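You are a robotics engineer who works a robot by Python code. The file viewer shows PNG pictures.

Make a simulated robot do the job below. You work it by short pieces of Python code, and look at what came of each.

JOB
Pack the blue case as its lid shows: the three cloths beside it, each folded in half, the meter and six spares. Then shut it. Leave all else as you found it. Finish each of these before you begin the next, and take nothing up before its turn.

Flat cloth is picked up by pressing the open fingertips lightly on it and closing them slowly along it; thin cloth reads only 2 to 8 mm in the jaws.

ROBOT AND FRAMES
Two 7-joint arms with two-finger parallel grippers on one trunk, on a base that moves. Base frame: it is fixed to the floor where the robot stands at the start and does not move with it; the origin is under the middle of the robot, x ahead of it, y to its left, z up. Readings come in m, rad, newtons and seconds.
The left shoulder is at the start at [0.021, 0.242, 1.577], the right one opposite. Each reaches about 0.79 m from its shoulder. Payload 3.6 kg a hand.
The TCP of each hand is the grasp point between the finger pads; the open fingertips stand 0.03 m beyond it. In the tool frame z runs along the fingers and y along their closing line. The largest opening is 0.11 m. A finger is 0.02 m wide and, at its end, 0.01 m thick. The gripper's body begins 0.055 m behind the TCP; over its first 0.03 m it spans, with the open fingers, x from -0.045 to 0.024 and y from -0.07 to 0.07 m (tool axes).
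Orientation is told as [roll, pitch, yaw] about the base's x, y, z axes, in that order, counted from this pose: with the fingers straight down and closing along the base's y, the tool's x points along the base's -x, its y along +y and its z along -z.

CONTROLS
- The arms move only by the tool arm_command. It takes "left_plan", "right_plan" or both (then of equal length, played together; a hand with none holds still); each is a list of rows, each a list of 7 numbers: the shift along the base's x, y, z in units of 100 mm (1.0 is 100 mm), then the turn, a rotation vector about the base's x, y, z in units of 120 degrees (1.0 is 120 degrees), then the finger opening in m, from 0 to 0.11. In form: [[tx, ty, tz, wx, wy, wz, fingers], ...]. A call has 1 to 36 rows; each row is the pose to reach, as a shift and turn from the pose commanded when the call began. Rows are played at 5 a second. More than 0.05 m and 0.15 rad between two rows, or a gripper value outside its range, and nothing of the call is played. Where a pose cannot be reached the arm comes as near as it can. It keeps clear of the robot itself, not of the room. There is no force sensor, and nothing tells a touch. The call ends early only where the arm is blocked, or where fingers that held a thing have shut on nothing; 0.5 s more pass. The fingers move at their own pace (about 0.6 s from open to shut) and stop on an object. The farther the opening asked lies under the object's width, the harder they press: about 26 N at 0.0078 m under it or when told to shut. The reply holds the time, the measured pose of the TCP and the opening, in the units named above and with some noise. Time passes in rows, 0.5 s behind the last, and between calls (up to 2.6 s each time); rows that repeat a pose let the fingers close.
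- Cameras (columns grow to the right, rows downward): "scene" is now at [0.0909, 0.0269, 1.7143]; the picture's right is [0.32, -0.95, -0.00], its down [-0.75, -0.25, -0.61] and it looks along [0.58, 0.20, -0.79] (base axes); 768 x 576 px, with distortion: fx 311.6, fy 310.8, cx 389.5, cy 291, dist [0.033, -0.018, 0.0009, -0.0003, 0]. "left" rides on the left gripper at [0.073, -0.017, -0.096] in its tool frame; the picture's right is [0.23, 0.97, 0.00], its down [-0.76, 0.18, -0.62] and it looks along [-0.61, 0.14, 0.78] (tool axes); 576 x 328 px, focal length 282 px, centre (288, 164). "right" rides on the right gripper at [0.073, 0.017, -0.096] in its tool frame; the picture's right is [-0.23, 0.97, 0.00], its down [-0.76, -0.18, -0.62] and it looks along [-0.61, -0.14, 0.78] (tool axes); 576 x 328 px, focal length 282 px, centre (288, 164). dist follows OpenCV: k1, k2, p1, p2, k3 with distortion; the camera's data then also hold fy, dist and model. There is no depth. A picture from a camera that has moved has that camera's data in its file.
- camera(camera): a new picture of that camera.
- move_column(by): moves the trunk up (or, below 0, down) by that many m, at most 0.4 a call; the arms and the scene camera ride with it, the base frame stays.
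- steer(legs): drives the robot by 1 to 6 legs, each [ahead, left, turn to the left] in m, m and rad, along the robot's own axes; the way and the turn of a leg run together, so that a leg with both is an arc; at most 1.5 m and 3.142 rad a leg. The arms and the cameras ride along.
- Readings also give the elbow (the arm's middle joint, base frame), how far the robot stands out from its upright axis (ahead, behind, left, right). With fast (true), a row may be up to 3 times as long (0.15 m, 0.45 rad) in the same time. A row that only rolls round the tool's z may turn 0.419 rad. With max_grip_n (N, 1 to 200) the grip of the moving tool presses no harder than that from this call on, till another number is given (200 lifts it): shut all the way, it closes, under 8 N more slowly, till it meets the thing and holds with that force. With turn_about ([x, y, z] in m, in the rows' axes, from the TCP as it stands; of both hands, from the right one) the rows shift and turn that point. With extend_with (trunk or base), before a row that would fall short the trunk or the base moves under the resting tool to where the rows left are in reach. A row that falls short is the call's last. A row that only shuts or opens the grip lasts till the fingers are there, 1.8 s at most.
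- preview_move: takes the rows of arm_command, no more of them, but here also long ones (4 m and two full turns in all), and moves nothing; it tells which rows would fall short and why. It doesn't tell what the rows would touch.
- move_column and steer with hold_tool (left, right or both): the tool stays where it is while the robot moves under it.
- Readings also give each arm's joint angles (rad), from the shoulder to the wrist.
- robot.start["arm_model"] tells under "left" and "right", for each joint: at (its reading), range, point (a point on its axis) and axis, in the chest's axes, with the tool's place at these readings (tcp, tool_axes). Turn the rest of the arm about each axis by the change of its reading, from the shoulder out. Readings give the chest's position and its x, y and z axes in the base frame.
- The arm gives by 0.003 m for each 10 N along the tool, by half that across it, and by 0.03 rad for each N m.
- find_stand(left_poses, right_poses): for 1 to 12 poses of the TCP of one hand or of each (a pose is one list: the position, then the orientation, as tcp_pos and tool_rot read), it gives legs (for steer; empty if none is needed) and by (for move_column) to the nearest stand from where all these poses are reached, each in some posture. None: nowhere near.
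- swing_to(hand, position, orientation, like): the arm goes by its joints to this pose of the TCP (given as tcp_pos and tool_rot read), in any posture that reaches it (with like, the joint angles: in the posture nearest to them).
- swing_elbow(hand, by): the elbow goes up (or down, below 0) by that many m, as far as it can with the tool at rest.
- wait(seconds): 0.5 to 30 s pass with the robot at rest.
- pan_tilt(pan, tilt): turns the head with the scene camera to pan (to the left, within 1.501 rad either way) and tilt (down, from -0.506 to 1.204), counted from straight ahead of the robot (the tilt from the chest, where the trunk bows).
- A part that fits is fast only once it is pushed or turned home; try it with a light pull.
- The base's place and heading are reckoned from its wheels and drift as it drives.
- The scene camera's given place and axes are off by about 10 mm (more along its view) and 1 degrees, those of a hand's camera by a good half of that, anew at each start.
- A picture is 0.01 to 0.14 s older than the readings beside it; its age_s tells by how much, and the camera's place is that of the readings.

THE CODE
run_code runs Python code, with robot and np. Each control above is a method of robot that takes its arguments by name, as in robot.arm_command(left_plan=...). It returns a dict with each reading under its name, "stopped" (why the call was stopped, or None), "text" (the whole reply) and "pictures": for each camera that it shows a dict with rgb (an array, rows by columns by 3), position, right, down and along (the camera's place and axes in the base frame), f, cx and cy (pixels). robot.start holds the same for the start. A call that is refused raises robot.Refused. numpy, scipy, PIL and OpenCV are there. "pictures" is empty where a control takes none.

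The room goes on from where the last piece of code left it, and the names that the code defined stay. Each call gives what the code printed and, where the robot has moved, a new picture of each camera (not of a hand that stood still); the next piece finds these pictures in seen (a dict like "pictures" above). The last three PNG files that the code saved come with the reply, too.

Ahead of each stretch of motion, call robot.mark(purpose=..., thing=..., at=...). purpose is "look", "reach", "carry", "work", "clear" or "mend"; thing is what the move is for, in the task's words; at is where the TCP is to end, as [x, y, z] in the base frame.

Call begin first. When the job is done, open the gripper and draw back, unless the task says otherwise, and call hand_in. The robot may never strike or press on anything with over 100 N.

Request:
begin()

```text
The code runs in /workdir/runs/start0.
clock: 0.0
left_tcp_pos: [0.3982, 0.2909, 1.0771]
left_tool_rot: [-0.002, 0.002, 0.135]
left_opening: 0.1101
left_joint angles: [0.237, -0.127, 0.323, 1.435, 0.463, -1.983, 0.489]
left_elbow: [0.1201, 0.211, 1.282]
right_tcp_pos: [0.3596, -0.2384, 1.0705]
right_tool_rot: [0.005, 0.003, 0.007]
right_opening: 0.1101
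right_joint angles: [0.466, 0.674, -1.037, 1.581, 1.234, -1.576, 1.232]
right_elbow: [0.1501, -0.4172, 1.3518]
trunk travel left (down, up): [-0.69, 0.073]
robot x, y, heading: [0.0025, -0.0005, -0.002]
stands out: [0.45, 0.31, 0.36, 0.5]
chest position: [0.0009, -0.0, 1.577]
chest axes: [[1.0, 0.0, -0.0017], [0.0, 1.0, 0.0], [0.0017, 0.0, 1.0]]
head pan, tilt: [0.326, 0.911]
at 0 s; pictures: scene, right, left
```

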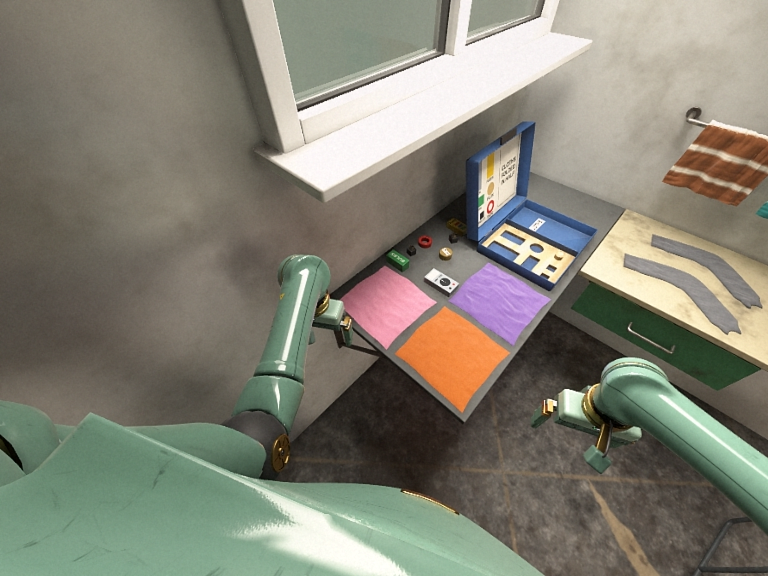

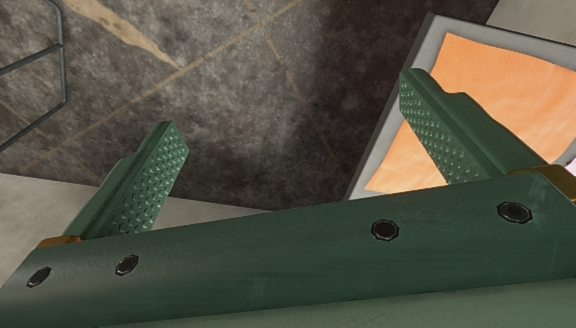

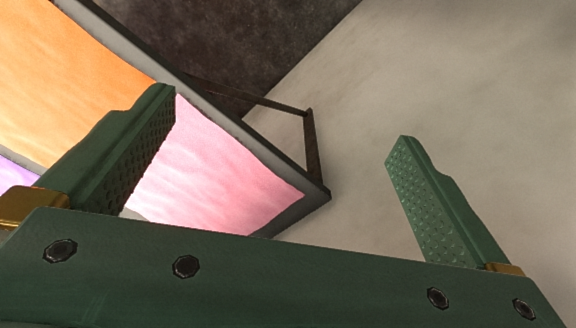

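```python
import numpy as np, cv2
from PIL import Image
s=robot.start
print(s.keys())
for k,v in s.items():
    if k not in('pictures','text'): print(k,v)
for c,p in s['pictures'].items():
    print(c,{k:v for k,v in p.items() if k!='rgb'})
im=s['pictures']['scene']['rgb']
Image.fromarray(im[100:430,320:660]).resize((1360,1320),Image.LANCZOS).save('a.png')
Image.fromarray(im[110:300,440:620]).resize((1260,1330),Image.LANCZOS).save('b.png')
```

```text
dict_keys(['stopped', 'text', 'clock', 'left_tcp_pos', 'left_tool_rot', 'left_opening', 'left_joint angles', 'left_elbow', 'right_tcp_pos', 'right_tool_rot', 'right_opening', 'right_joint angles', 'right_elbow', 'trunk travel left (down, up)', 'robot x, y, heading', 'stands out', 'chest position', 'chest axes', 'head pan, tilt', 'pictures', 'arm_model'])
stopped None
clock 0.0
left_tcp_pos [0.3982, 0.2909, 1.0771]
left_tool_rot [-0.002, 0.002, 0.135]
left_opening 0.1101
left_joint angles [0.237, -0.127, 0.323, 1.435, 0.463, -1.983, 0.489]
left_elbow [0.1201, 0.211, 1.282]
right_tcp_pos [0.3596, -0.2384, 1.0705]
right_tool_rot [0.005, 0.003, 0.007]
right_opening 0.1101
right_joint angles [0.466, 0.674, -1.037, 1.581, 1.234, -1.576, 1.232]
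right_elbow [0.1501, -0.4172, 1.3518]
trunk travel left (down, up) [-0.69, 0.073]
robot x, y, heading [0.0025, -0.0005, -0.002]
stands out [0.45, 0.31, 0.36, 0.5]
chest position [0.0009, -0.0, 1.577]
chest axes [[1.0, 0.0, -0.0017], [0.0, 1.0, 0.0], [0.0017, 0.0, 1.0]]
head pan, tilt [0.326, 0.911]
arm_model {'left': {'at': [0.23702, -0.12706, 0.32323, 1.43449, 0.46181, -1.98304, 0.48799], 'range': [[-1.15192, 2.96706], [-0.40143, 2.56563], [-2.56563, 2.56563], [0.03491, 2.51327], [-2.86234, 2.86234], [-2.86234, 2.86234], [-3.00197, 3.00197]], 'point': [[0.0195, 0.1738, 0.0002], [0.0195, 0.2418, 0.0002], [0.0413, 0.2299, -0.09], [0.1194, 0.2114, -0.2952], [0.2104, 0.2337, -0.3191], [0.3973, 0.2914, -0.3091], [0.3973, 0.2914, -0.3641]], 'axis': [[0.0, -1.0, 0.0], [0.972, 0.0, 0.2351], [-0.2332, 0.1268, 0.9641], [0.2805, -0.9405, 0.1916], [-0.9541, -0.295, -0.0511], [-0.3001, -0.8116, 0.5012], [-0.0013, 0.0017, 1.0]], 'slides': [False, False, False, False, False, False, False], 'tcp': [0.3975, 0.2911, -0.4991], 'tool_axes': [[-0.9909, -0.1344, -0.0011], [-0.1344, 0.9909, -0.0019], [0.0013, -0.0017, -1.0]]}, 'right': {'at': [0.46548, 0.6737, -1.03638, 1.58127, 1.23377, -1.57656, 1.2329], 'range': [[-1.15192, 2.96706], [-0.40143, 2.56563], [-2.56563, 2.56563], [0.03491, 2.51327], [-2.86234, 2.86234], [-2.86234, 2.86234], [-3.00197, 3.00197]], 'point': [[0.0195, -0.1736, 0.0003], [0.0195, -0.2416, 0.0003], [0.0524, -0.3, -0.0651], [0.1493, -0.4167, -0.2249], [0.2236, -0.3721, -0.2678], [0.3592, -0.2391, -0.3155], [0.3591, -0.2388, -0.3705]], 'axis': [[0.0, -1.0, 0.0], [-0.8935, 0.0, -0.4491], [0.351, -0.6239, -0.6982], [0.6262, -0.398, 0.6704], [0.6924, 0.6791, -0.2436], [0.8185, -0.2783, -0.5026], [-0.0014, 0.0047, -1.0]], 'slides': [False, False, False, False, False, False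, False], 'tcp': [0.3589, -0.2382, -0.5055], 'tool_axes': [[-1.0, -0.0077, 0.0013], [-0.0077, 1.0, 0.0047], [-0.0014, 0.0047, -1.0]]}}
scene {'position': array([0.0909, 0.0269, 1.7143]), 'right': array([ 3.208e-01, -9.471e-01, -1.000e-04]), 'down': array([-0.7485, -0.2534, -0.6127]), 'along': array([ 0.5803,  0.1967, -0.7903]), 'f': 311.6, 'cx': 389.5, 'cy': 291.0, 'fy': 310.8, 'dist': array([ 0.033 , -0.018 ,  0.0009, -0.0003,  0.    ]), 'model': 'radial', 'age_s': 0.036}
right {'position': array([ 0.2873, -0.223 ,  1.1669]), 'right': array([0.2202, 0.9755, 0.0023]), 'down': array([ 0.7653, -0.1742,  0.6197]), 'along': array([ 0.6048, -0.1347, -0.7849]), 'f': 282.4, 'cx': 288.0, 'cy': 164.0, 'age_s': 0.025}
left {'position': array([0.3287, 0.2639, 1.1725]), 'right': array([-0.3554,  0.9347, -0.0023]), 'down': array([0.7317, 0.2799, 0.6215]), 'along': array([ 0.5816,  0.2193, -0.7833]), 'f': 282.4, 'cx': 288.0, 'cy': 164.0, 'age_s': 0.022}
at 0 s; pictures: a.png, b.png
```

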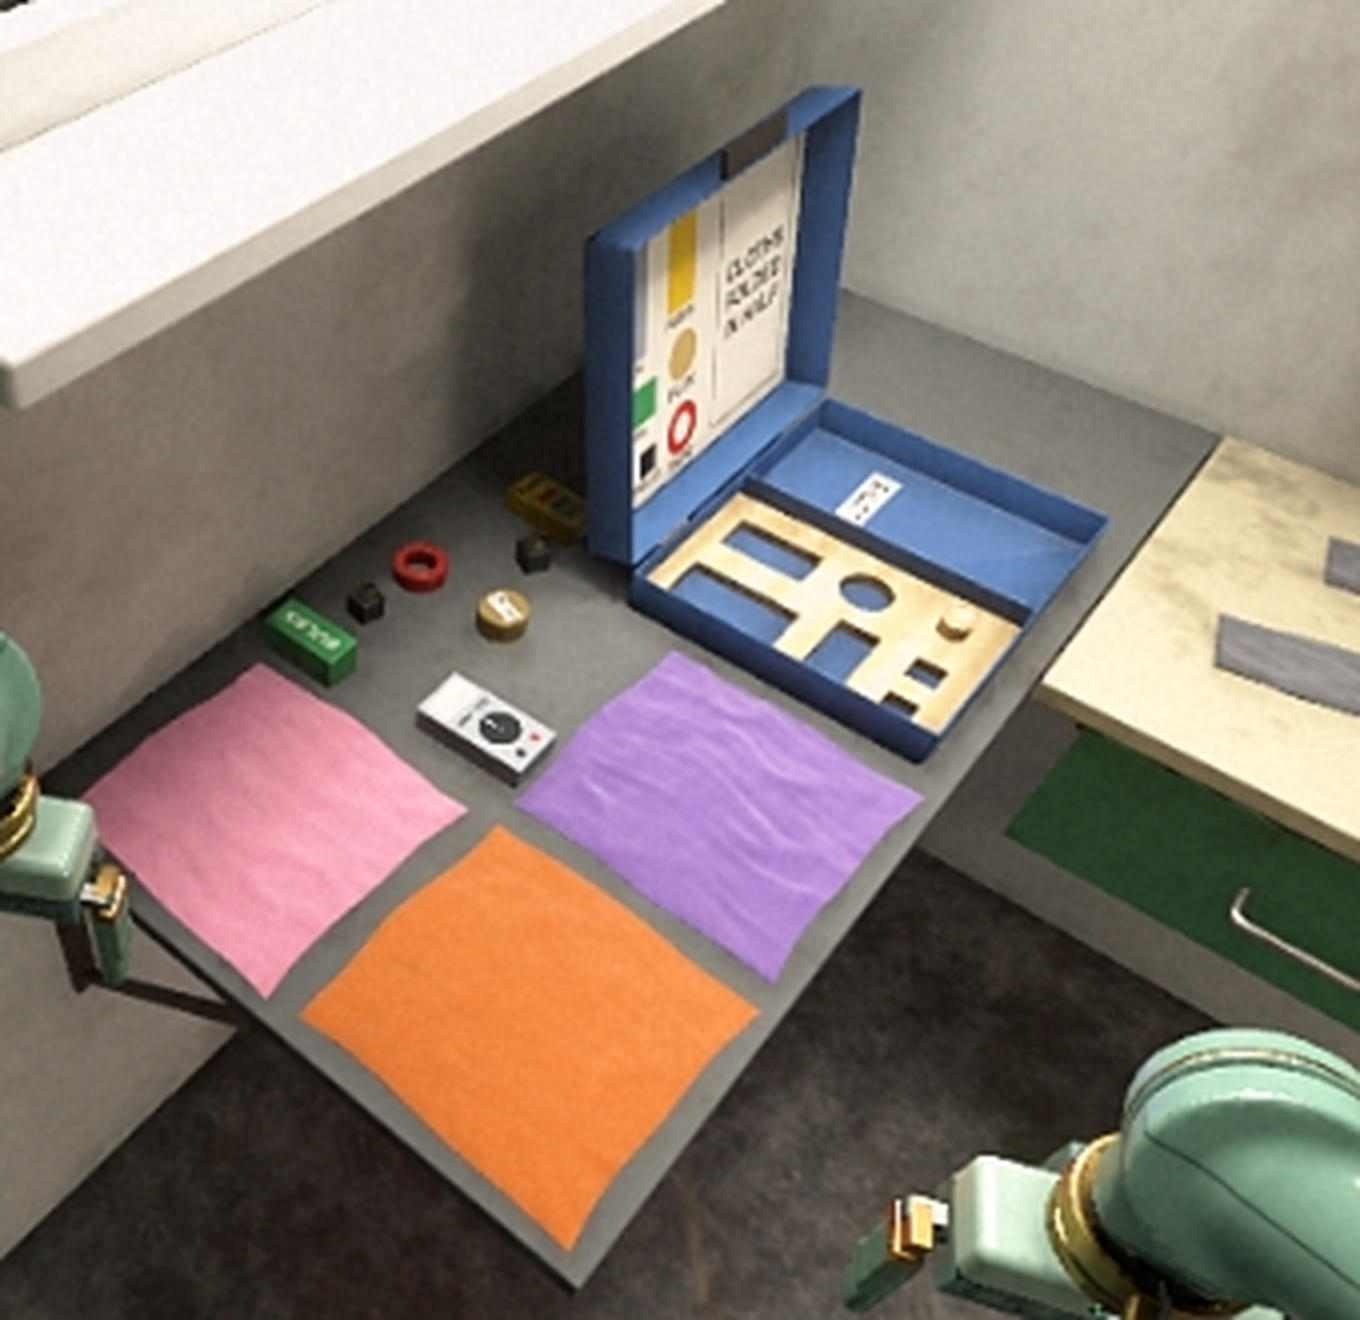

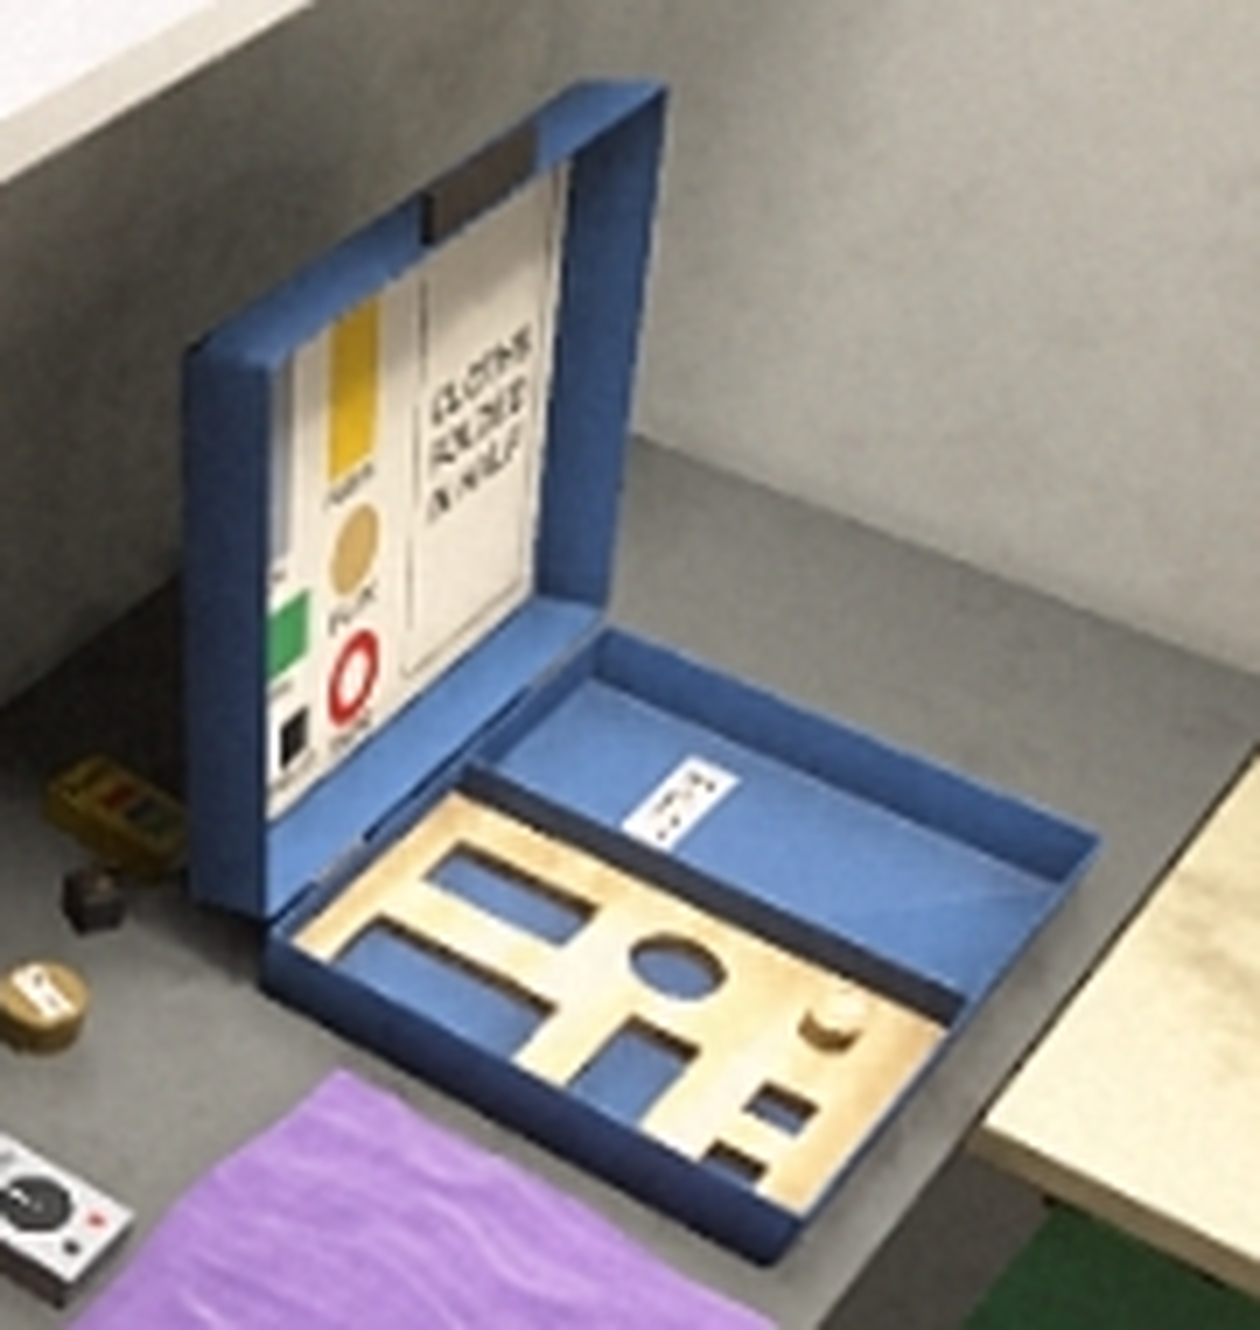

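```python
from scipy.spatial.transform import Rotation as Rot
def ray(p,u,v):
    f=p['f']; fy=p.get('fy',f)
    if 'dist' in p and p['dist'] is not None:
        K=np.array([[f,0,p['cx']],[0,fy,p['cy']],[0,0,1.]])
        x,y=cv2.undistortPoints(np.array([[[u,v]]],float),K,np.array(p['dist'],float))[0,0]
    else: x,y=(u-p['cx'])/f,(v-p['cy'])/fy
    d=np.array(p['right'])*x+np.array(p['down'])*y+np.array(p['along'])
    return np.array(p['position'],float),d/np.linalg.norm(d)
def onz(p,u,v,z):
    o,d=ray(p,u,v); return o+d*(z-o[2])/d[2]
def proj(p,P):
    P=np.atleast_2d(np.array(P,float))-np.array(p['position'])
    c=np.stack([P@p['right'],P@p['down'],P@p['along']],1)
    x=c[:,0]/c[:,2]; y=c[:,1]/c[:,2]
    if 'dist' in p and p['dist'] is not None:
        k1,k2,p1,p2,k3=p['dist']; r2=x*x+y*y; k=1+k1*r2+k2*r2*r2+k3*r2**3
        x,y=x*k+2*p1*x*y+p2*(r2+2*x*x), y*k+p1*(r2+2*y*y)+2*p2*x*y
    return np.stack([p['cx']+p['f']*x,p['cy']+p.get('fy',p['f'])*y],1)
def tri(obs):
    A=np.zeros((3,3));b=np.zeros(3);R=[]
    for p,u,v in obs:
        o,d=ray(p,u,v);M=np.eye(3)-np.outer(d,d);A+=M;b+=M@o;R.append((o,M))
    X=np.linalg.solve(A,b);return X,[round(float(np.linalg.norm(M@(X-o))),4) for o,M in R]
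def crop(p,x0,y0,x1,y1,k,name,grid=20,gain=1.0):
    rgb=p['rgb'] if isinstance(p,dict) else p
    a=np.array(Image.fromarray(rgb[y0:y1,x0:x1]).resize(((x1-x0)*k,(y1-y0)*k),Image.BICUBIC))
    if gain!=1: a=(255*(a/255.)**(1/gain)).astype(np.uint8)
    a=a.copy()
    if grid:
        for x in range(-(-x0//grid)*grid,x1,grid):
            X=int((x-x0+.5)*k); cv2.line(a,(X,0),(X,8),(255,255,0),1); cv2.putText(a,str(x),(X-12,22),0,0.4,(255,255,0),1)
        for y in range(-(-y0//grid)*grid,y1,grid):
            Y=int((y-y0+.5)*k); cv2.line(a,(0,Y),(8,Y),(255,255,0),1); cv2.putText(a,str(y),(10,Y+4),0,0.4,(255,255,0),1)
            for x in range(-(-x0//grid)*grid,x1,grid):
                X=int((x-x0+.5)*k); cv2.circle(a,(X,Y),1,(0,255,255),-1)
    Image.fromarray(a).save(name)
np.set_printoptions(precision=4,suppress=True,linewidth=150)
P0=s['pictures'];S,R_,L_=P0['scene'],P0['right'],P0['left']
print(tri([(S,464.3,420),(R_,434,15)]))
print(tri([(S,462.3,412),(R_,447,32)]))
print(tri([(S,394.5,353.3),(R_,365,190)]))
print(tri([(S,509.5,353),(R_,576,64)]))
crop(R_,300,0,576,220,4,'a.png');crop(L_,0,0,400,280,3,'b.png')
```

```text
(array([ 0.3825, -0.0855,  0.8368]), [0.0016, 0.0016])
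(array([ 0.3985, -0.0753,  0.8476]), [0.0007, 0.0007])
(array([ 0.3852, -0.0465,  1.0864]), [0.1618, 0.1618])
(array([ 0.4022, -0.1171,  1.0856]), [0.0609, 0.0609])
at 0 s; pictures: a.png, b.png
```

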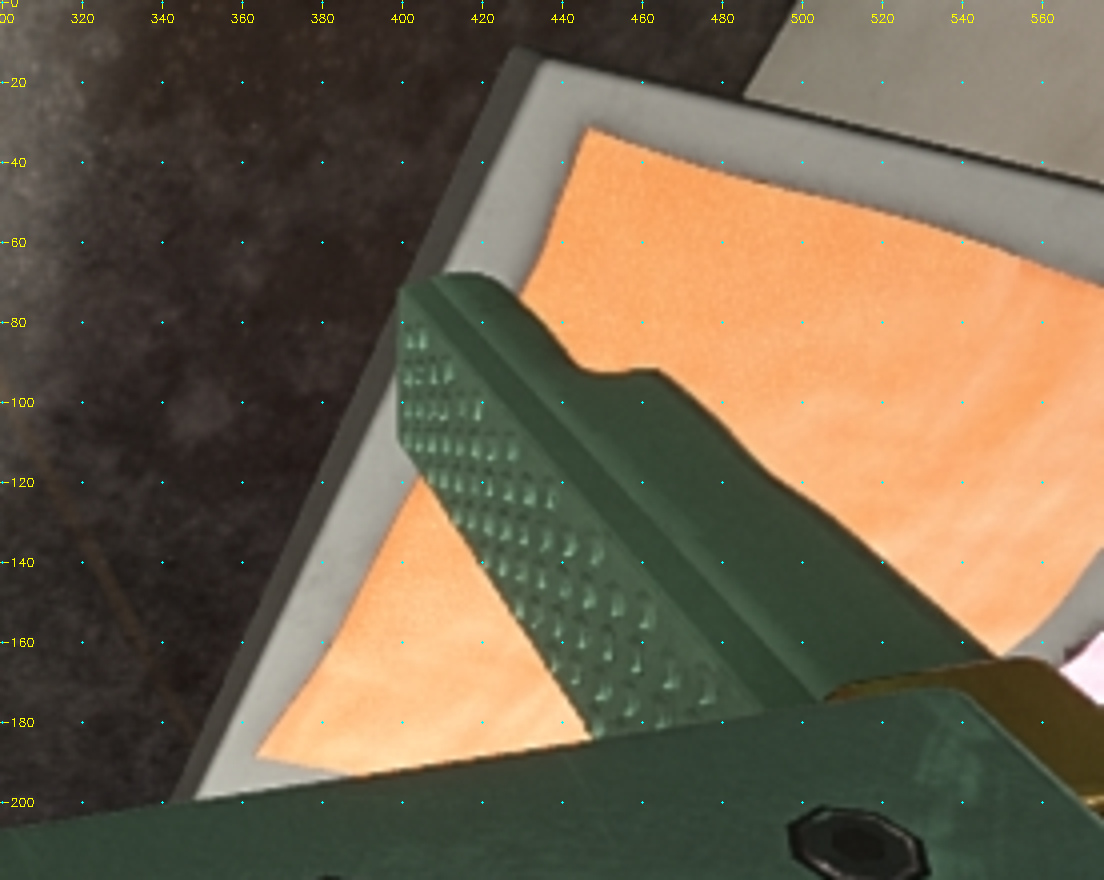

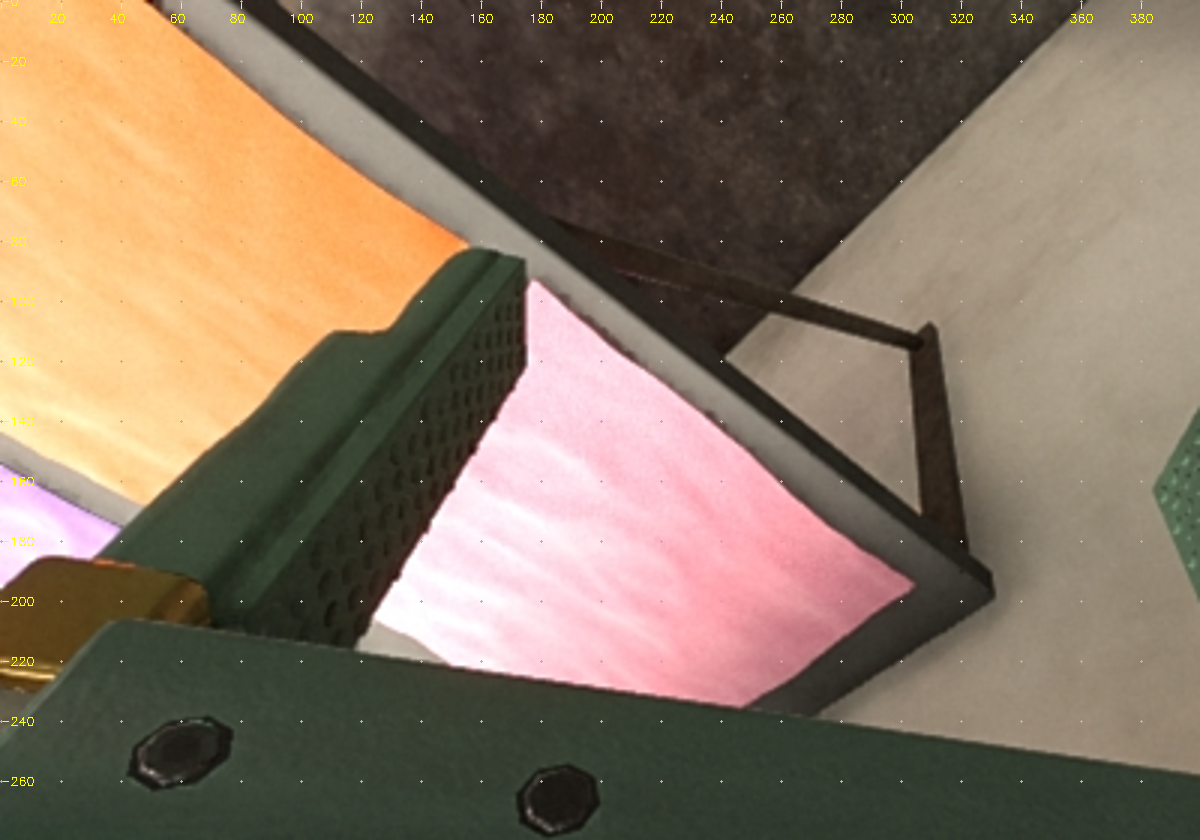

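```python
print(tri([(S,509.7,353.3),(R_,363.5,188)]))
print(tri([(S,386.3,349),(L_,177,92)]))
z=0.84
def A(x,y): return (320+(x+.5)/4-.5,100+(y+.5)/4-.5)
for n,(x,y),zz in [('tab near',(580,1283),z),('tab far front',(1225,436),z),('tab far',(846,290),z),('wall edge',(300,590),z),('wall edge',(560,390),z),
  ('or',(570,1250),z),('or',(300,1014),z),('or',(503,823),z),('or',(760,1014),z),
  ('pk',(265,997),z),('pk',(468,810),z),('pk',(260,662),z),('pk',(85,797),z),
  ('pu',(514,803),z),('pu',(677,651),z),('pu',(924,797),z),('pu',(775,984),z),
  ('case bot',(918,763),z),('case bot',(630,603),z),('case top',(936,740),z+.04),('case top',(1108,518),z+.04),('case top',(828,398),z+.04),('case top',(634,572),z+.04),
  ('meter',(487,720),z+.02),('bulb',(312,630),z+.03),('fuse',(548,500),z+.02),('tape',(420,560),z+.02),('flux',(502,606),z+.02),
  ('side tab',(1043,682),z),('side tab',(1360,850),z)]:
    print(n,onz(S,*A(x,y),zz))
print(onz(L_,328,198,z),onz(L_,304,195,z))
```

```text
(array([ 0.6152, -0.1765,  0.8435]), [0.0052, 0.0052])
(array([0.522 , 0.1834, 0.8282]), [0.0022, 0.0022])
tab near [ 0.3824 -0.086   0.84  ]
tab far front [ 1.5029 -0.593   0.84  ]
tab far [ 1.6727 -0.1833  0.84  ]
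wall edge [0.9495 0.2963 0.84  ]
wall edge [1.3574 0.1143 0.84  ]
or [ 0.4014 -0.0758  0.84  ]
or [0.5088 0.152  0.84  ]
or [0.7351 0.0433 0.84  ]
or [ 0.6226 -0.1809  0.84  ]
pk [0.5139 0.1822 0.84  ]
pk [0.7389 0.0748 0.84  ]
pk [0.8449 0.302  0.84  ]
pk [0.6457 0.3936 0.84  ]
pu [0.7591 0.0389 0.84  ]
pu [ 0.9856 -0.0698  0.84  ]
pu [ 0.8792 -0.2943  0.84  ]
pu [ 0.6526 -0.1894  0.84  ]
case bot [ 0.9167 -0.2885  0.84  ]
case bot [ 1.036  -0.0173  0.84  ]
case top [ 0.9099 -0.2878  0.88  ]
case top [ 1.2612 -0.442   0.88  ]
case top [ 1.3764 -0.1683  0.88  ]
case top [ 1.0361 -0.0122  0.88  ]
meter [0.8263 0.0808 0.86  ]
bulb [0.873  0.2598 0.87  ]
fuse [1.1382 0.0879 0.86  ]
tape [1.0084 0.1904 0.86  ]
flux [0.9712 0.0993 0.86  ]
side tab [ 1.0535 -0.3946  0.84  ]
side tab [ 0.9377 -0.6358  0.84  ]
[0.6192 0.4447 0.84  ] [0.6271 0.4048 0.84  ]
at 0 s; pictures: none, as the robot has not moved
```

```python
robot.mark(purpose="look",thing="floor in front of the table",at=[0.36,-0.24,1.07])
r=robot.pan_tilt(pan=-0.75,tilt=0.95)
print(r['text'])
```

```text
clock: 1.7
left_tcp_pos: [0.3982, 0.2909, 1.0771]
left_tool_rot: [-0.002, 0.002, 0.135]
left_opening: 0.1101
left_joint angles: [0.237, -0.127, 0.323, 1.435, 0.463, -1.983, 0.489]
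left_elbow: [0.1201, 0.211, 1.282]
right_tcp_pos: [0.3596, -0.2384, 1.0705]
right_tool_rot: [0.005, 0.003, 0.007]
right_opening: 0.1101
right_joint angles: [0.466, 0.674, -1.037, 1.581, 1.234, -1.576, 1.232]
right_elbow: [0.1501, -0.4172, 1.3518]
trunk travel left (down, up): [-0.69, 0.073]
robot x, y, heading: [0.0025, -0.0005, -0.002]
stands out: [0.45, 0.31, 0.36, 0.5]
chest position: [0.0009, -0.0, 1.577]
chest axes: [[1.0, 0.0, -0.0017], [0.0, 1.0, 0.0001], [0.0017, -0.0001, 1.0]]
head pan, tilt: [-0.75, 0.949]
at 2 s; pictures: scene
```

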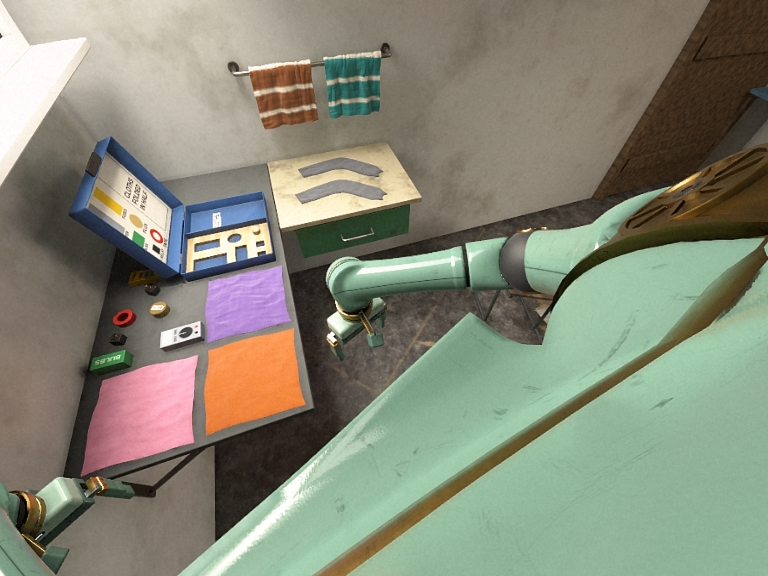

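```python
S1=seen['scene']
print({k:v for k,v in S1.items() if k!='rgb'})
crop(S1,440,230,600,370,7,'a.png',gain=1.6)
crop(S,640,460,768,576,7,'b.png',gain=1.6)
crop(S1,50,120,310,400,5,'c.png')
th=np.arctan2(-0.507,1.1205)
O=np.array([0.3824,-0.086,0]);U=np.array([np.cos(th),np.sin(th),0]);V=np.array([-np.sin(th),np.cos(th),0])
def uv(P): P=np.array(P)-O; return np.array([P@U,P@V,P[2]])
def W(u,v,z): return O+u*U+v*V+np.array([0,0,z])
print(np.degrees(th),uv([0,0,0]))
for o in [[(S,464.3,420),(S1,313.5,408)],[(S,580.3,270),(S1,280,227)],[(S,626,209),(S1,268,163)]]:
    X,e=tri(o);print(uv(X),e)
for n,pt,zz in [('tab',(313.5,408),.84),('tab',(267,163),.84),('tabwall',(64,477),.84),('side',(280,227),.84),('side',(422,197),.84),('side',(385,142),.84),('wallfloor',(593,197),0),('wallfloor',(410,243),0),('wallfl',(215,500),0),('rack',(485,320),0),('rack',(533,330),0)]:
    print(n,uv(onz(S1,*pt,zz)))
for pt in [(700,570),(727,521),(750,519),(768,545)]: print(uv(onz(S,*pt,0)),uv(onz(S,*pt,0.3)))
for pt in [(60,45),(65,102),(0,72),(0,150),(52,0)]: print(uv(onz(R_,*pt,0)),uv(onz(R_,*pt,0.3)))
```

```text
{'position': array([ 0.0708, -0.0556,  1.7111]), 'right': array([-0.6815, -0.7318,  0.0002]), 'down': array([-0.5955,  0.5545, -0.5812]), 'along': array([ 0.4252, -0.3962, -0.8137]), 'f': 311.6, 'cx': 389.5, 'cy': 291.0, 'fy': 310.8, 'dist': array([ 0.033 , -0.018 ,  0.0009, -0.0003,  0.    ]), 'model': 'radial', 'age_s': 0.021}
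-24.345637702016308 [-0.3838 -0.0793  0.    ]
[-0.0592 -0.0028  0.999 ] [0.0025, 0.0025]
[ 0.5384 -0.0067  1.0057] [0.001, 0.001]
[ 0.9613 -0.0051  0.9849] [0.0055, 0.0055]
tab [-0.0093  0.0183  0.84  ]
tab [1.2009 0.0166 0.84  ]
tabwall [0.0237 0.6108 0.84  ]
side [0.7326 0.0152 0.84  ]
side [ 0.7274 -0.5957  0.84  ]
side [ 1.2021 -0.5813  0.84  ]
wallfloor [ 1.2435 -2.4439  0.    ]
wallfloor [ 1.237  -0.7817 -0.    ]
wallfl [0.0131 0.6249 0.    ]
rack [ 0.456  -0.9904  0.    ]
rack [ 0.2997 -1.2346 -0.    ]
[ 0.4699 -1.0299  0.    ] [ 0.3331 -0.8527  0.3   ]
[ 0.7372 -1.0759  0.    ] [ 0.5536 -0.8906  0.3   ]
[ 0.816  -1.1561  0.    ] [ 0.6186 -0.9568  0.3   ]
[ 0.7606 -1.2439  0.    ] [ 0.5729 -1.0293  0.3   ]
[ 0.4656 -0.9773  0.    ] [ 0.3381 -0.7682  0.3   ]
[ 0.7246 -1.0256  0.    ] [ 0.5305 -0.8041  0.3   ]
[ 0.6323 -1.2534  0.    ] [ 0.462  -0.9733  0.3   ]
[ 1.0739 -1.4196  0.    ] [ 0.7901 -1.0968  0.3   ]
[ 0.304  -0.9608  0.    ] [ 0.2181 -0.756   0.3   ]
at 2 s; pictures: a.png, b.png, c.png
```

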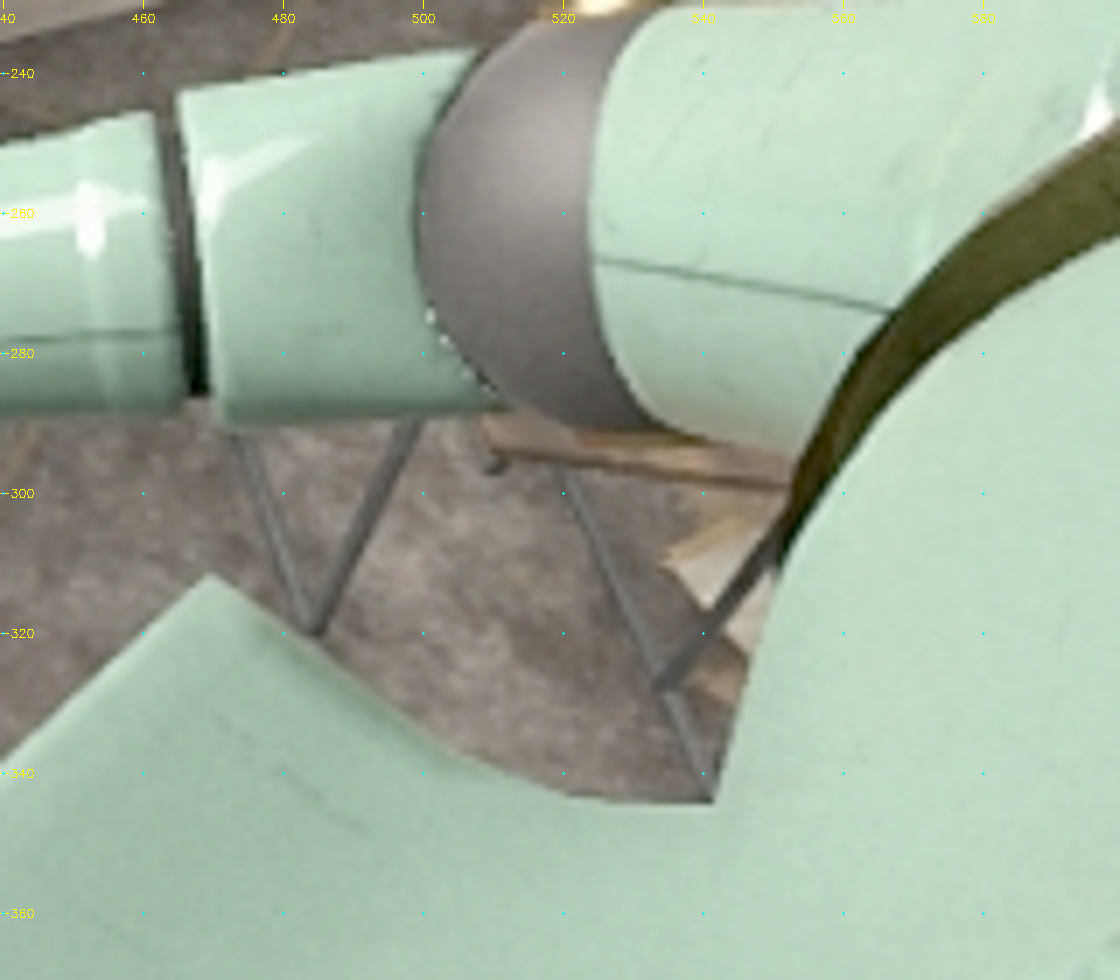

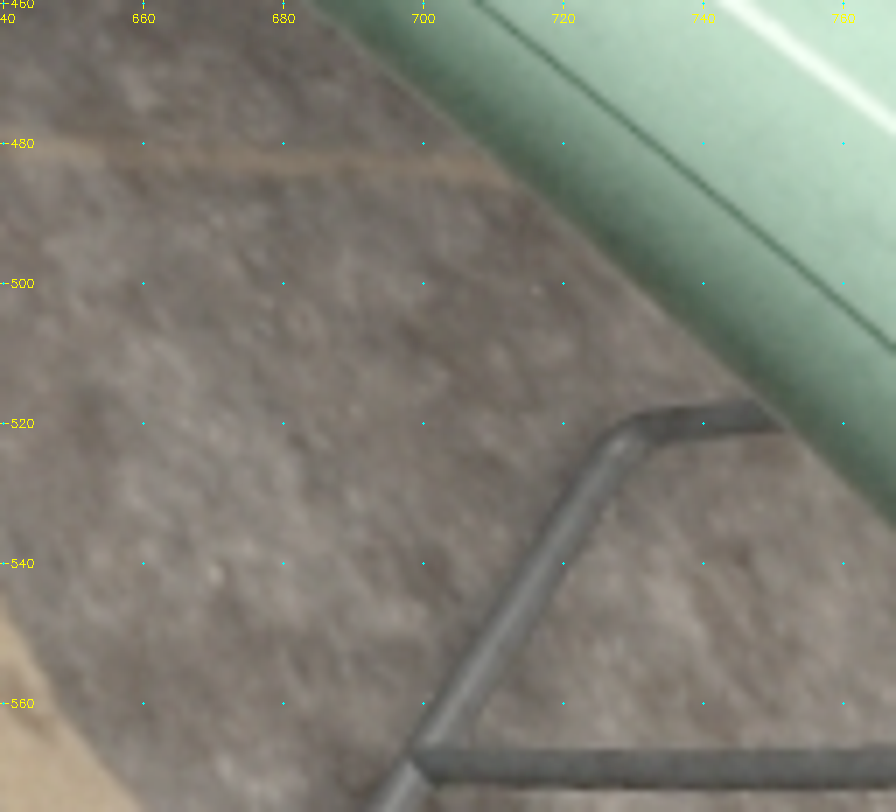

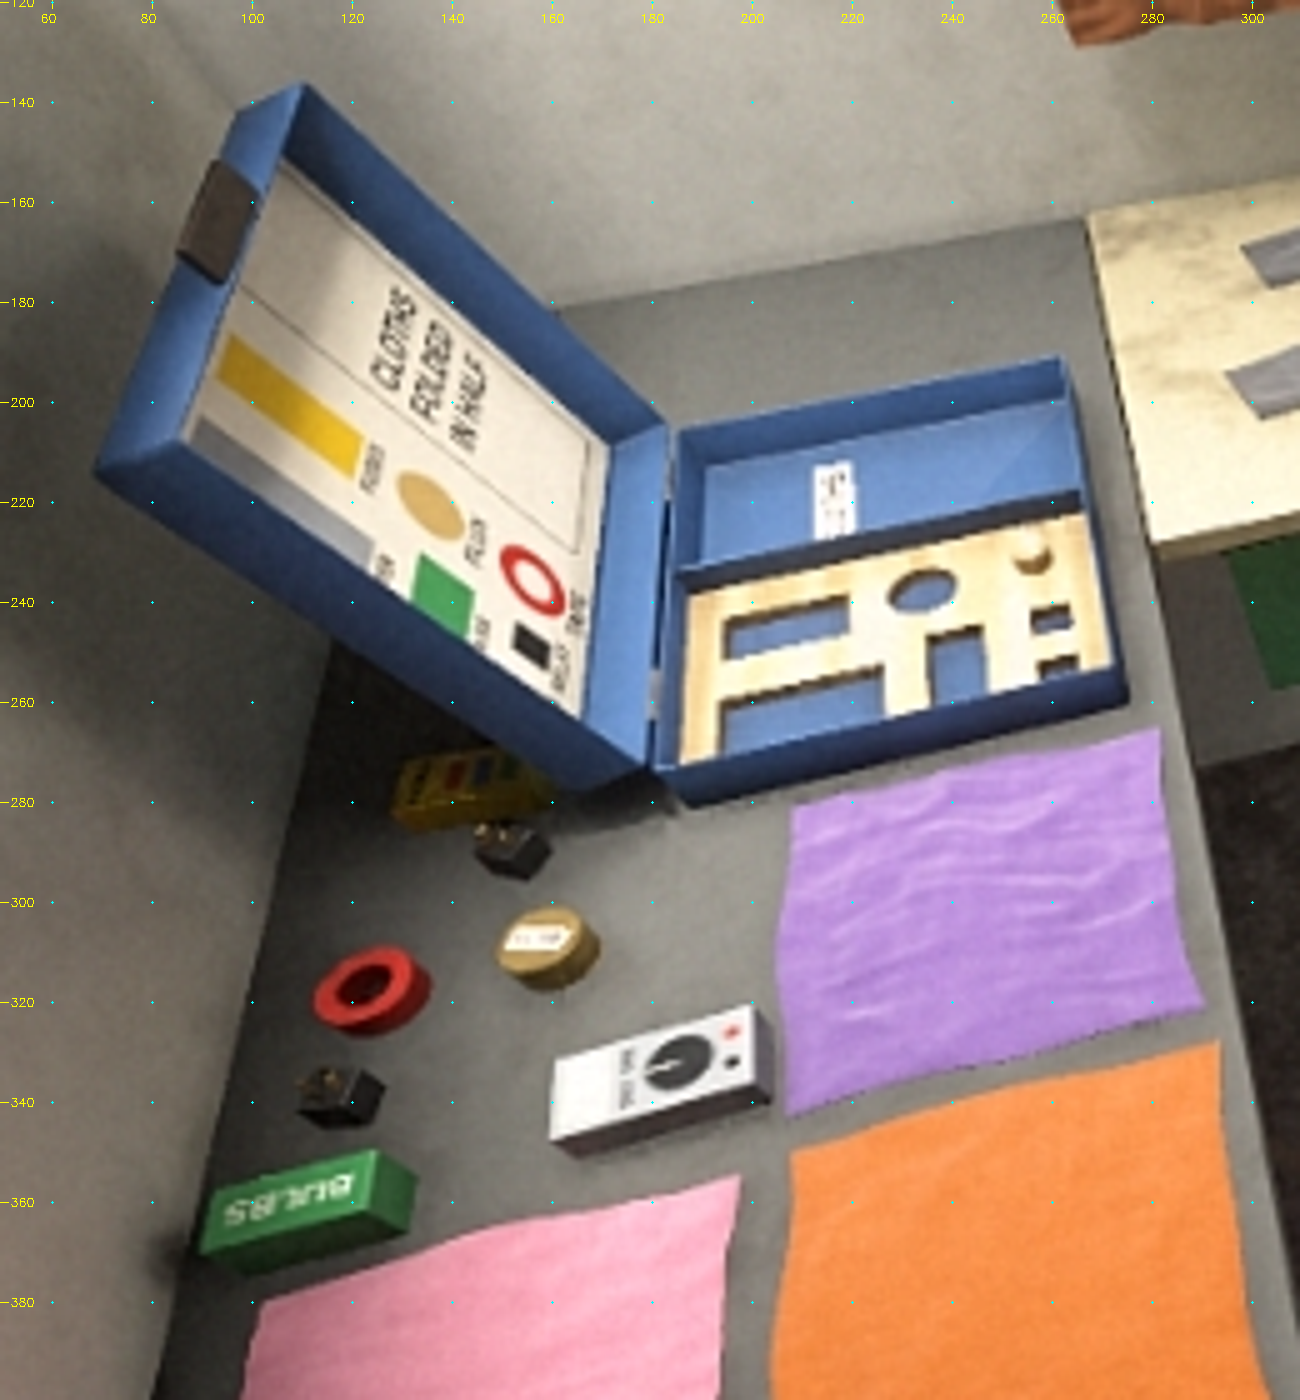

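```python
def onplane(p,u,v,P,n):
    o,d=ray(p,u,v); return o+d*((np.array(P)-o)@n)/(d@n)
a=onplane(S,256,150,W(0,0.59,0),V);print('sill at wall',uv(a))
for pt in [(324,193),(592,40),(325,201)]: print('sill',uv(onz(S,*pt,a[2])))
for zz in (0.42,0.46): print('seat',uv(onz(S1,508,290,zz)),uv(onz(S1,552,299,zz)))
print('lid top', uv(onplane(S,*A(634,250),W(0.57,0,0),U)),uv(onplane(S,*A(586,238),W(0.57,0,0),U)),uv(onplane(S,*A(634,562),W(0.57,0,0),U)),uv(onplane(S,*A(590,553),W(0.57,0,0),U)))
print('drawer',uv(onplane(S,*A(1003,832),W(0.77,0,0),U)),uv(onplane(S,*A(1080,728),W(0.77,0,0),U)))
def pose(u,v,z,yaw): return list(W(u,v,z))+[0,0,yaw]
hv=th+np.pi/2
def show(fs):
    print({k:v for k,v in fs.items() if k in('text',)})
for L,R in [([pose(0.85,0.27,0.89,th)],[pose(0.85,0.1,0.89,th)]),([pose(0.14,0.5,0.87,hv)],None),(None,[pose(0.85,0.2,0.87,hv)])]:
    kw={}
    if L: kw['left_poses']=L
    if R: kw['right_poses']=R
    try: print(robot.find_stand(**kw))
    except Exception as e: print(e)
```

```text
sill at wall [-0.0509  0.59    1.3924]
sill [-0.0503  0.3816  1.3924]
sill [1.1265 0.3887 1.3924]
sill [-0.0636  0.3631  1.3924]
seat [ 0.3913 -0.9685  0.42  ] [ 0.2739 -1.1448  0.42  ]
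seat [ 0.37   -0.9416  0.46  ] [ 0.2563 -1.1125  0.46  ]
lid top [0.57   0.4186 1.1745] [0.57   0.4631 1.1678] [0.57   0.3416 0.8865] [0.57   0.388  0.8692]
drawer [ 0.77   -0.0581  0.6154] [ 0.77   -0.0534  0.7855]
{'stopped': None, 'text': 'legs: [[0.75, -0.375, 0.0]]\nby: -0.4', 'legs': [[0.75, -0.375, 0.0]], 'by': -0.4, 'pictures': {}}
{'stopped': None, 'text': 'legs: [[0.15, 0.0, 0.0]]\nby: -0.5', 'legs': [[0.15, 0.0, 0.0]], 'by': -0.5, 'pictures': {}}
{'stopped': None, 'text': 'legs: [[0.525, -0.225, 0.0], [0.0, 0.0, 1.047]]\nby: -0.4', 'legs': [[0.525, -0.225, 0.0], [0.0, 0.0, 1.047]], 'by': -0.4, 'pictures': {}}
at 2 s; pictures: scene
```

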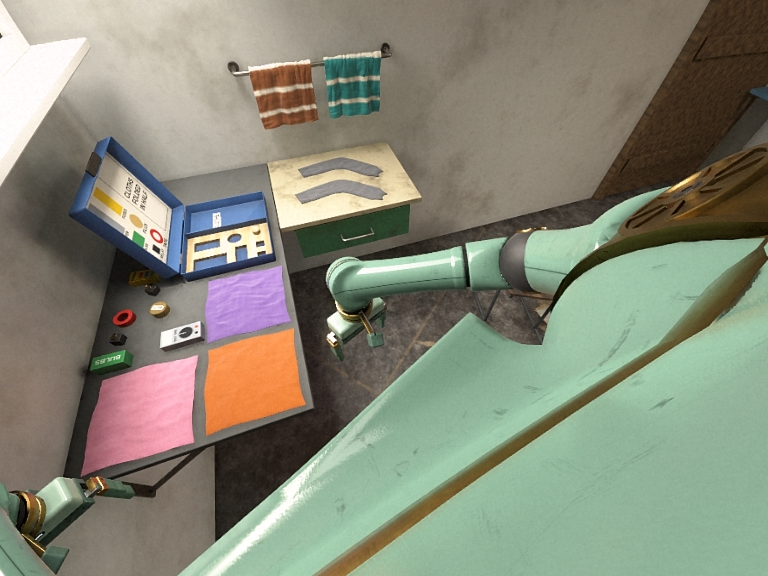

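```python
for P in [(0.6,0.9,0.9),(1.4,0.3,0.9),(0.3,1.0,1.2)]:
    f=robot.find_stand(left_poses=[pose(*P,hv)])
    print(P,f['text'], None if not f.get('legs') else uv([f['legs'][0][0],f['legs'][0][1],0]))
AM=s['arm_model']
def rv(a,q):
    K=np.array([[0,-a[2],a[1]],[a[2],0,-a[0]],[-a[1],a[0],0]]);return np.eye(3)+np.sin(q)*K+(1-np.cos(q))*K@K
MOD={h:dict(at=np.array(AM[h]['at']),pt=np.array(AM[h]['point']),ax=np.array(AM[h]['axis'])/np.linalg.norm(AM[h]['axis'],axis=1)[:,None],rg=np.array(AM[h]['range']),tcp=np.array(AM[h]['tcp']),R=np.array(AM[h]['tool_axes']).T) for h in AM}
def fk(h,q):
    m=MOD[h];R=np.eye(3);t=np.zeros(3);pts=[];axs=[]
    for i in range(7):
        pts.append(R@m['pt'][i]+t);axs.append(R@m['ax'][i])
        Ri=rv(m['ax'][i],q[i]-m['at'][i]);t=t+R@(m['pt'][i]-Ri@m['pt'][i]);R=R@Ri
    return R@m['tcp']+t,R@m['R'],np.array(pts),np.array(axs)
for h in MOD:
    p,R,pts,axs=fk(h,np.zeros(7));print(h,p,'\n',R,'\n',pts,'\n',axs)
try:
    print(robot.preview_move(left_plan=[[3,0,-2,0,0,0,0.11]]))
except Exception as e: print(e)
```

```text
(0.6, 0.9, 0.9) legs: None
by: None None
(1.4, 0.3, 0.9) legs: None
by: None None
(0.3, 1.0, 1.2) legs: None
by: None None
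left [ 0.0196  0.2416 -0.7898] 
 [[-1.     -0.      0.0002]
 [-0.      1.     -0.    ]
 [-0.0002 -0.0001 -1.    ]] 
 [[ 0.0195  0.1738  0.0002]
 [ 0.0195  0.2418  0.0002]
 [ 0.0195  0.2418 -0.0934]
 [ 0.0488  0.2417 -0.3117]
 [ 0.0196  0.2417 -0.4039]
 [ 0.0196  0.2417 -0.5998]
 [ 0.0195  0.2417 -0.6548]] 
 [[ 0.     -1.      0.    ]
 [ 1.      0.      0.0003]
 [-0.0003  0.0001  1.    ]
 [ 0.0001 -1.      0.0001]
 [-0.0004  0.0001  1.    ]
 [-0.     -0.8659  0.5003]
 [-0.0002  0.      1.    ]]
right [ 0.0197 -0.2416 -0.7898] 
 [[-1.      0.      0.0004]
 [ 0.      1.      0.    ]
 [-0.0005  0.     -1.    ]] 
 [[ 0.0195 -0.1736  0.0003]
 [ 0.0195 -0.2416  0.0003]
 [ 0.0196 -0.2416 -0.0933]
 [ 0.0487 -0.2416 -0.3117]
 [ 0.0196 -0.2416 -0.4039]
 [ 0.0196 -0.2416 -0.5998]
 [ 0.0197 -0.2415 -0.6548]] 
 [[ 0.     -1.      0.    ]
 [-1.      0.     -0.0003]
 [ 0.0003 -0.     -1.    ]
 [ 0.     -1.      0.    ]
 [ 0.0004 -0.     -1.    ]
 [ 0.0003 -0.8659 -0.5002]
 [ 0.0004  0.     -1.    ]]
{'stopped': None, 'text': 'left hand would fall short: row 1 (row 1: the arm is stretched; short by 0.248 m and 0.0 rad; the last pose is in reach with the trunk moved by -0.6 m; with extend_with the robot looks for a place from which the rows are in reach)', 'left hand would fall short': 'row 1 (row 1: the arm is stretched; short by 0.248 m and 0.0 rad; the last pose is in reach with the trunk moved by -0.6 m; with extend_with the robot looks for a place from which the rows are in reach)', 'pictures': {}}
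at 2 s; pictures: scene
```

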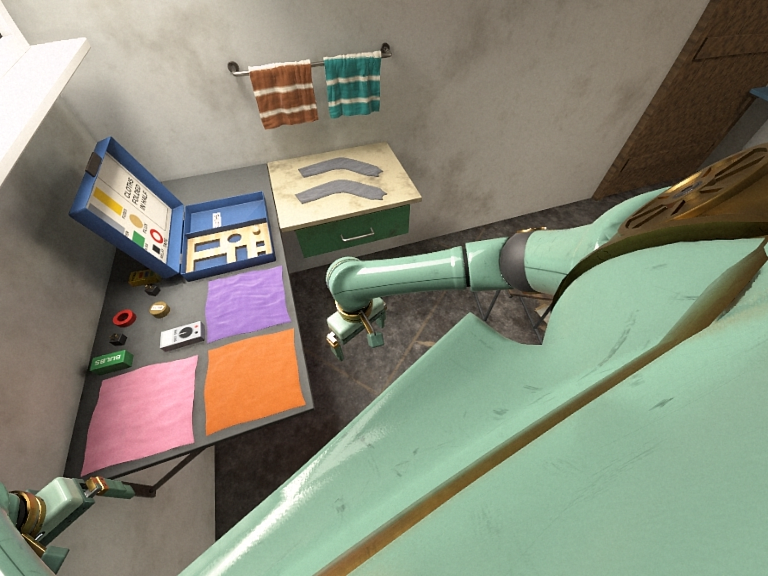

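```python
import re
p0=np.array(s['left_tcp_pos'])
for z in (0.87,1.0):
  for x in np.arange(0.40,0.96,0.04):
    d=(np.array([x,0.24,z])-p0)*10
    t=robot.preview_move(left_plan=[[*d,0,0,0,0.11]])['text']
    m=re.search(r'rad; (.*?)(; with ext|\)$)',t)
    print(z,round(x,2),m.group(1) if m else t)
```

```text
0.87 0.4 the last pose is in reach with the trunk moved by -0.15 m
0.87 0.44 the last pose is in reach with the trunk moved by -0.15 m
0.87 0.48 the last pose is in reach with the trunk moved by -0.2 m
0.87 0.52 the last pose is in reach with the trunk moved by -0.25 m
0.87 0.56 the last pose is in reach with the trunk moved by -0.3 m
0.87 0.6 the last pose is in reach with the trunk moved by -0.4 m
0.87 0.64 the last pose is in reach with the trunk moved by -0.45 m
0.87 0.68 the last pose is in reach with the trunk moved by -0.55 m
0.87 0.72 the last pose is in reach with the trunk moved by -0.65 m
0.87 0.76 the last pose is in reach with the trunk moved by -0.65 m
0.87 0.8 no clear posture reaches the last pose from here; it does with the base 0.3 m ahead and 0.0 to the left and the trunk moved by -0.3
0.87 0.84 no clear posture reaches the last pose from here; it does with the base 0.3 m ahead and 0.0 to the left and the trunk moved by -0.3
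0.87 0.88 no clear posture reaches the last pose from here; it does with the base 0.45 m ahead and 0.0 to the left and the trunk moved by -0.15
0.87 0.92 no clear posture reaches the last pose from here; it does with the base 0.45 m ahead and 0.0 to the left and the trunk moved by -0.3
1.0 0.4 every row is in reach
1.0 0.44 every row is in reach
1.0 0.48 every row is in reach
1.0 0.52 the last pose is in reach with the trunk moved by -0.15 m
1.0 0.56 the last pose is in reach with the trunk moved by -0.25 m
1.0 0.6 the last pose is in reach with the trunk moved by -0.3 m
1.0 0.64 the last pose is in reach with the trunk moved by -0.3 m
1.0 0.68 the last pose is in reach with the trunk moved by -0.4 m
1.0 0.72 the last pose is in reach with the trunk moved by -0.6 m
1.0 0.76 no clear posture reaches the last pose from here; it does with the base 0.2 m ahead and 0.0 to the left and the trunk moved by -0.3
1.0 0.8 no clear posture reaches the last pose from here; it does with the base 0.2 m ahead and 0.0 to the left and the trunk moved by -0.3
1.0 0.84 no clear posture reaches the last pose from here; it does with the base 0.3 m ahead and 0.0 to the left and the trunk moved by -0.3
1.0 0.88 no clear posture reaches the last pose from here; it does with the base 0.3 m ahead and 0.0 to the left and the trunk moved by -0.3
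1.0 0.92 no clear posture reaches the last pose from here; it does with the base 0.45 m ahead and 0.0 to the left and the trunk moved by -0.15
at 2 s; pictures: scene
```

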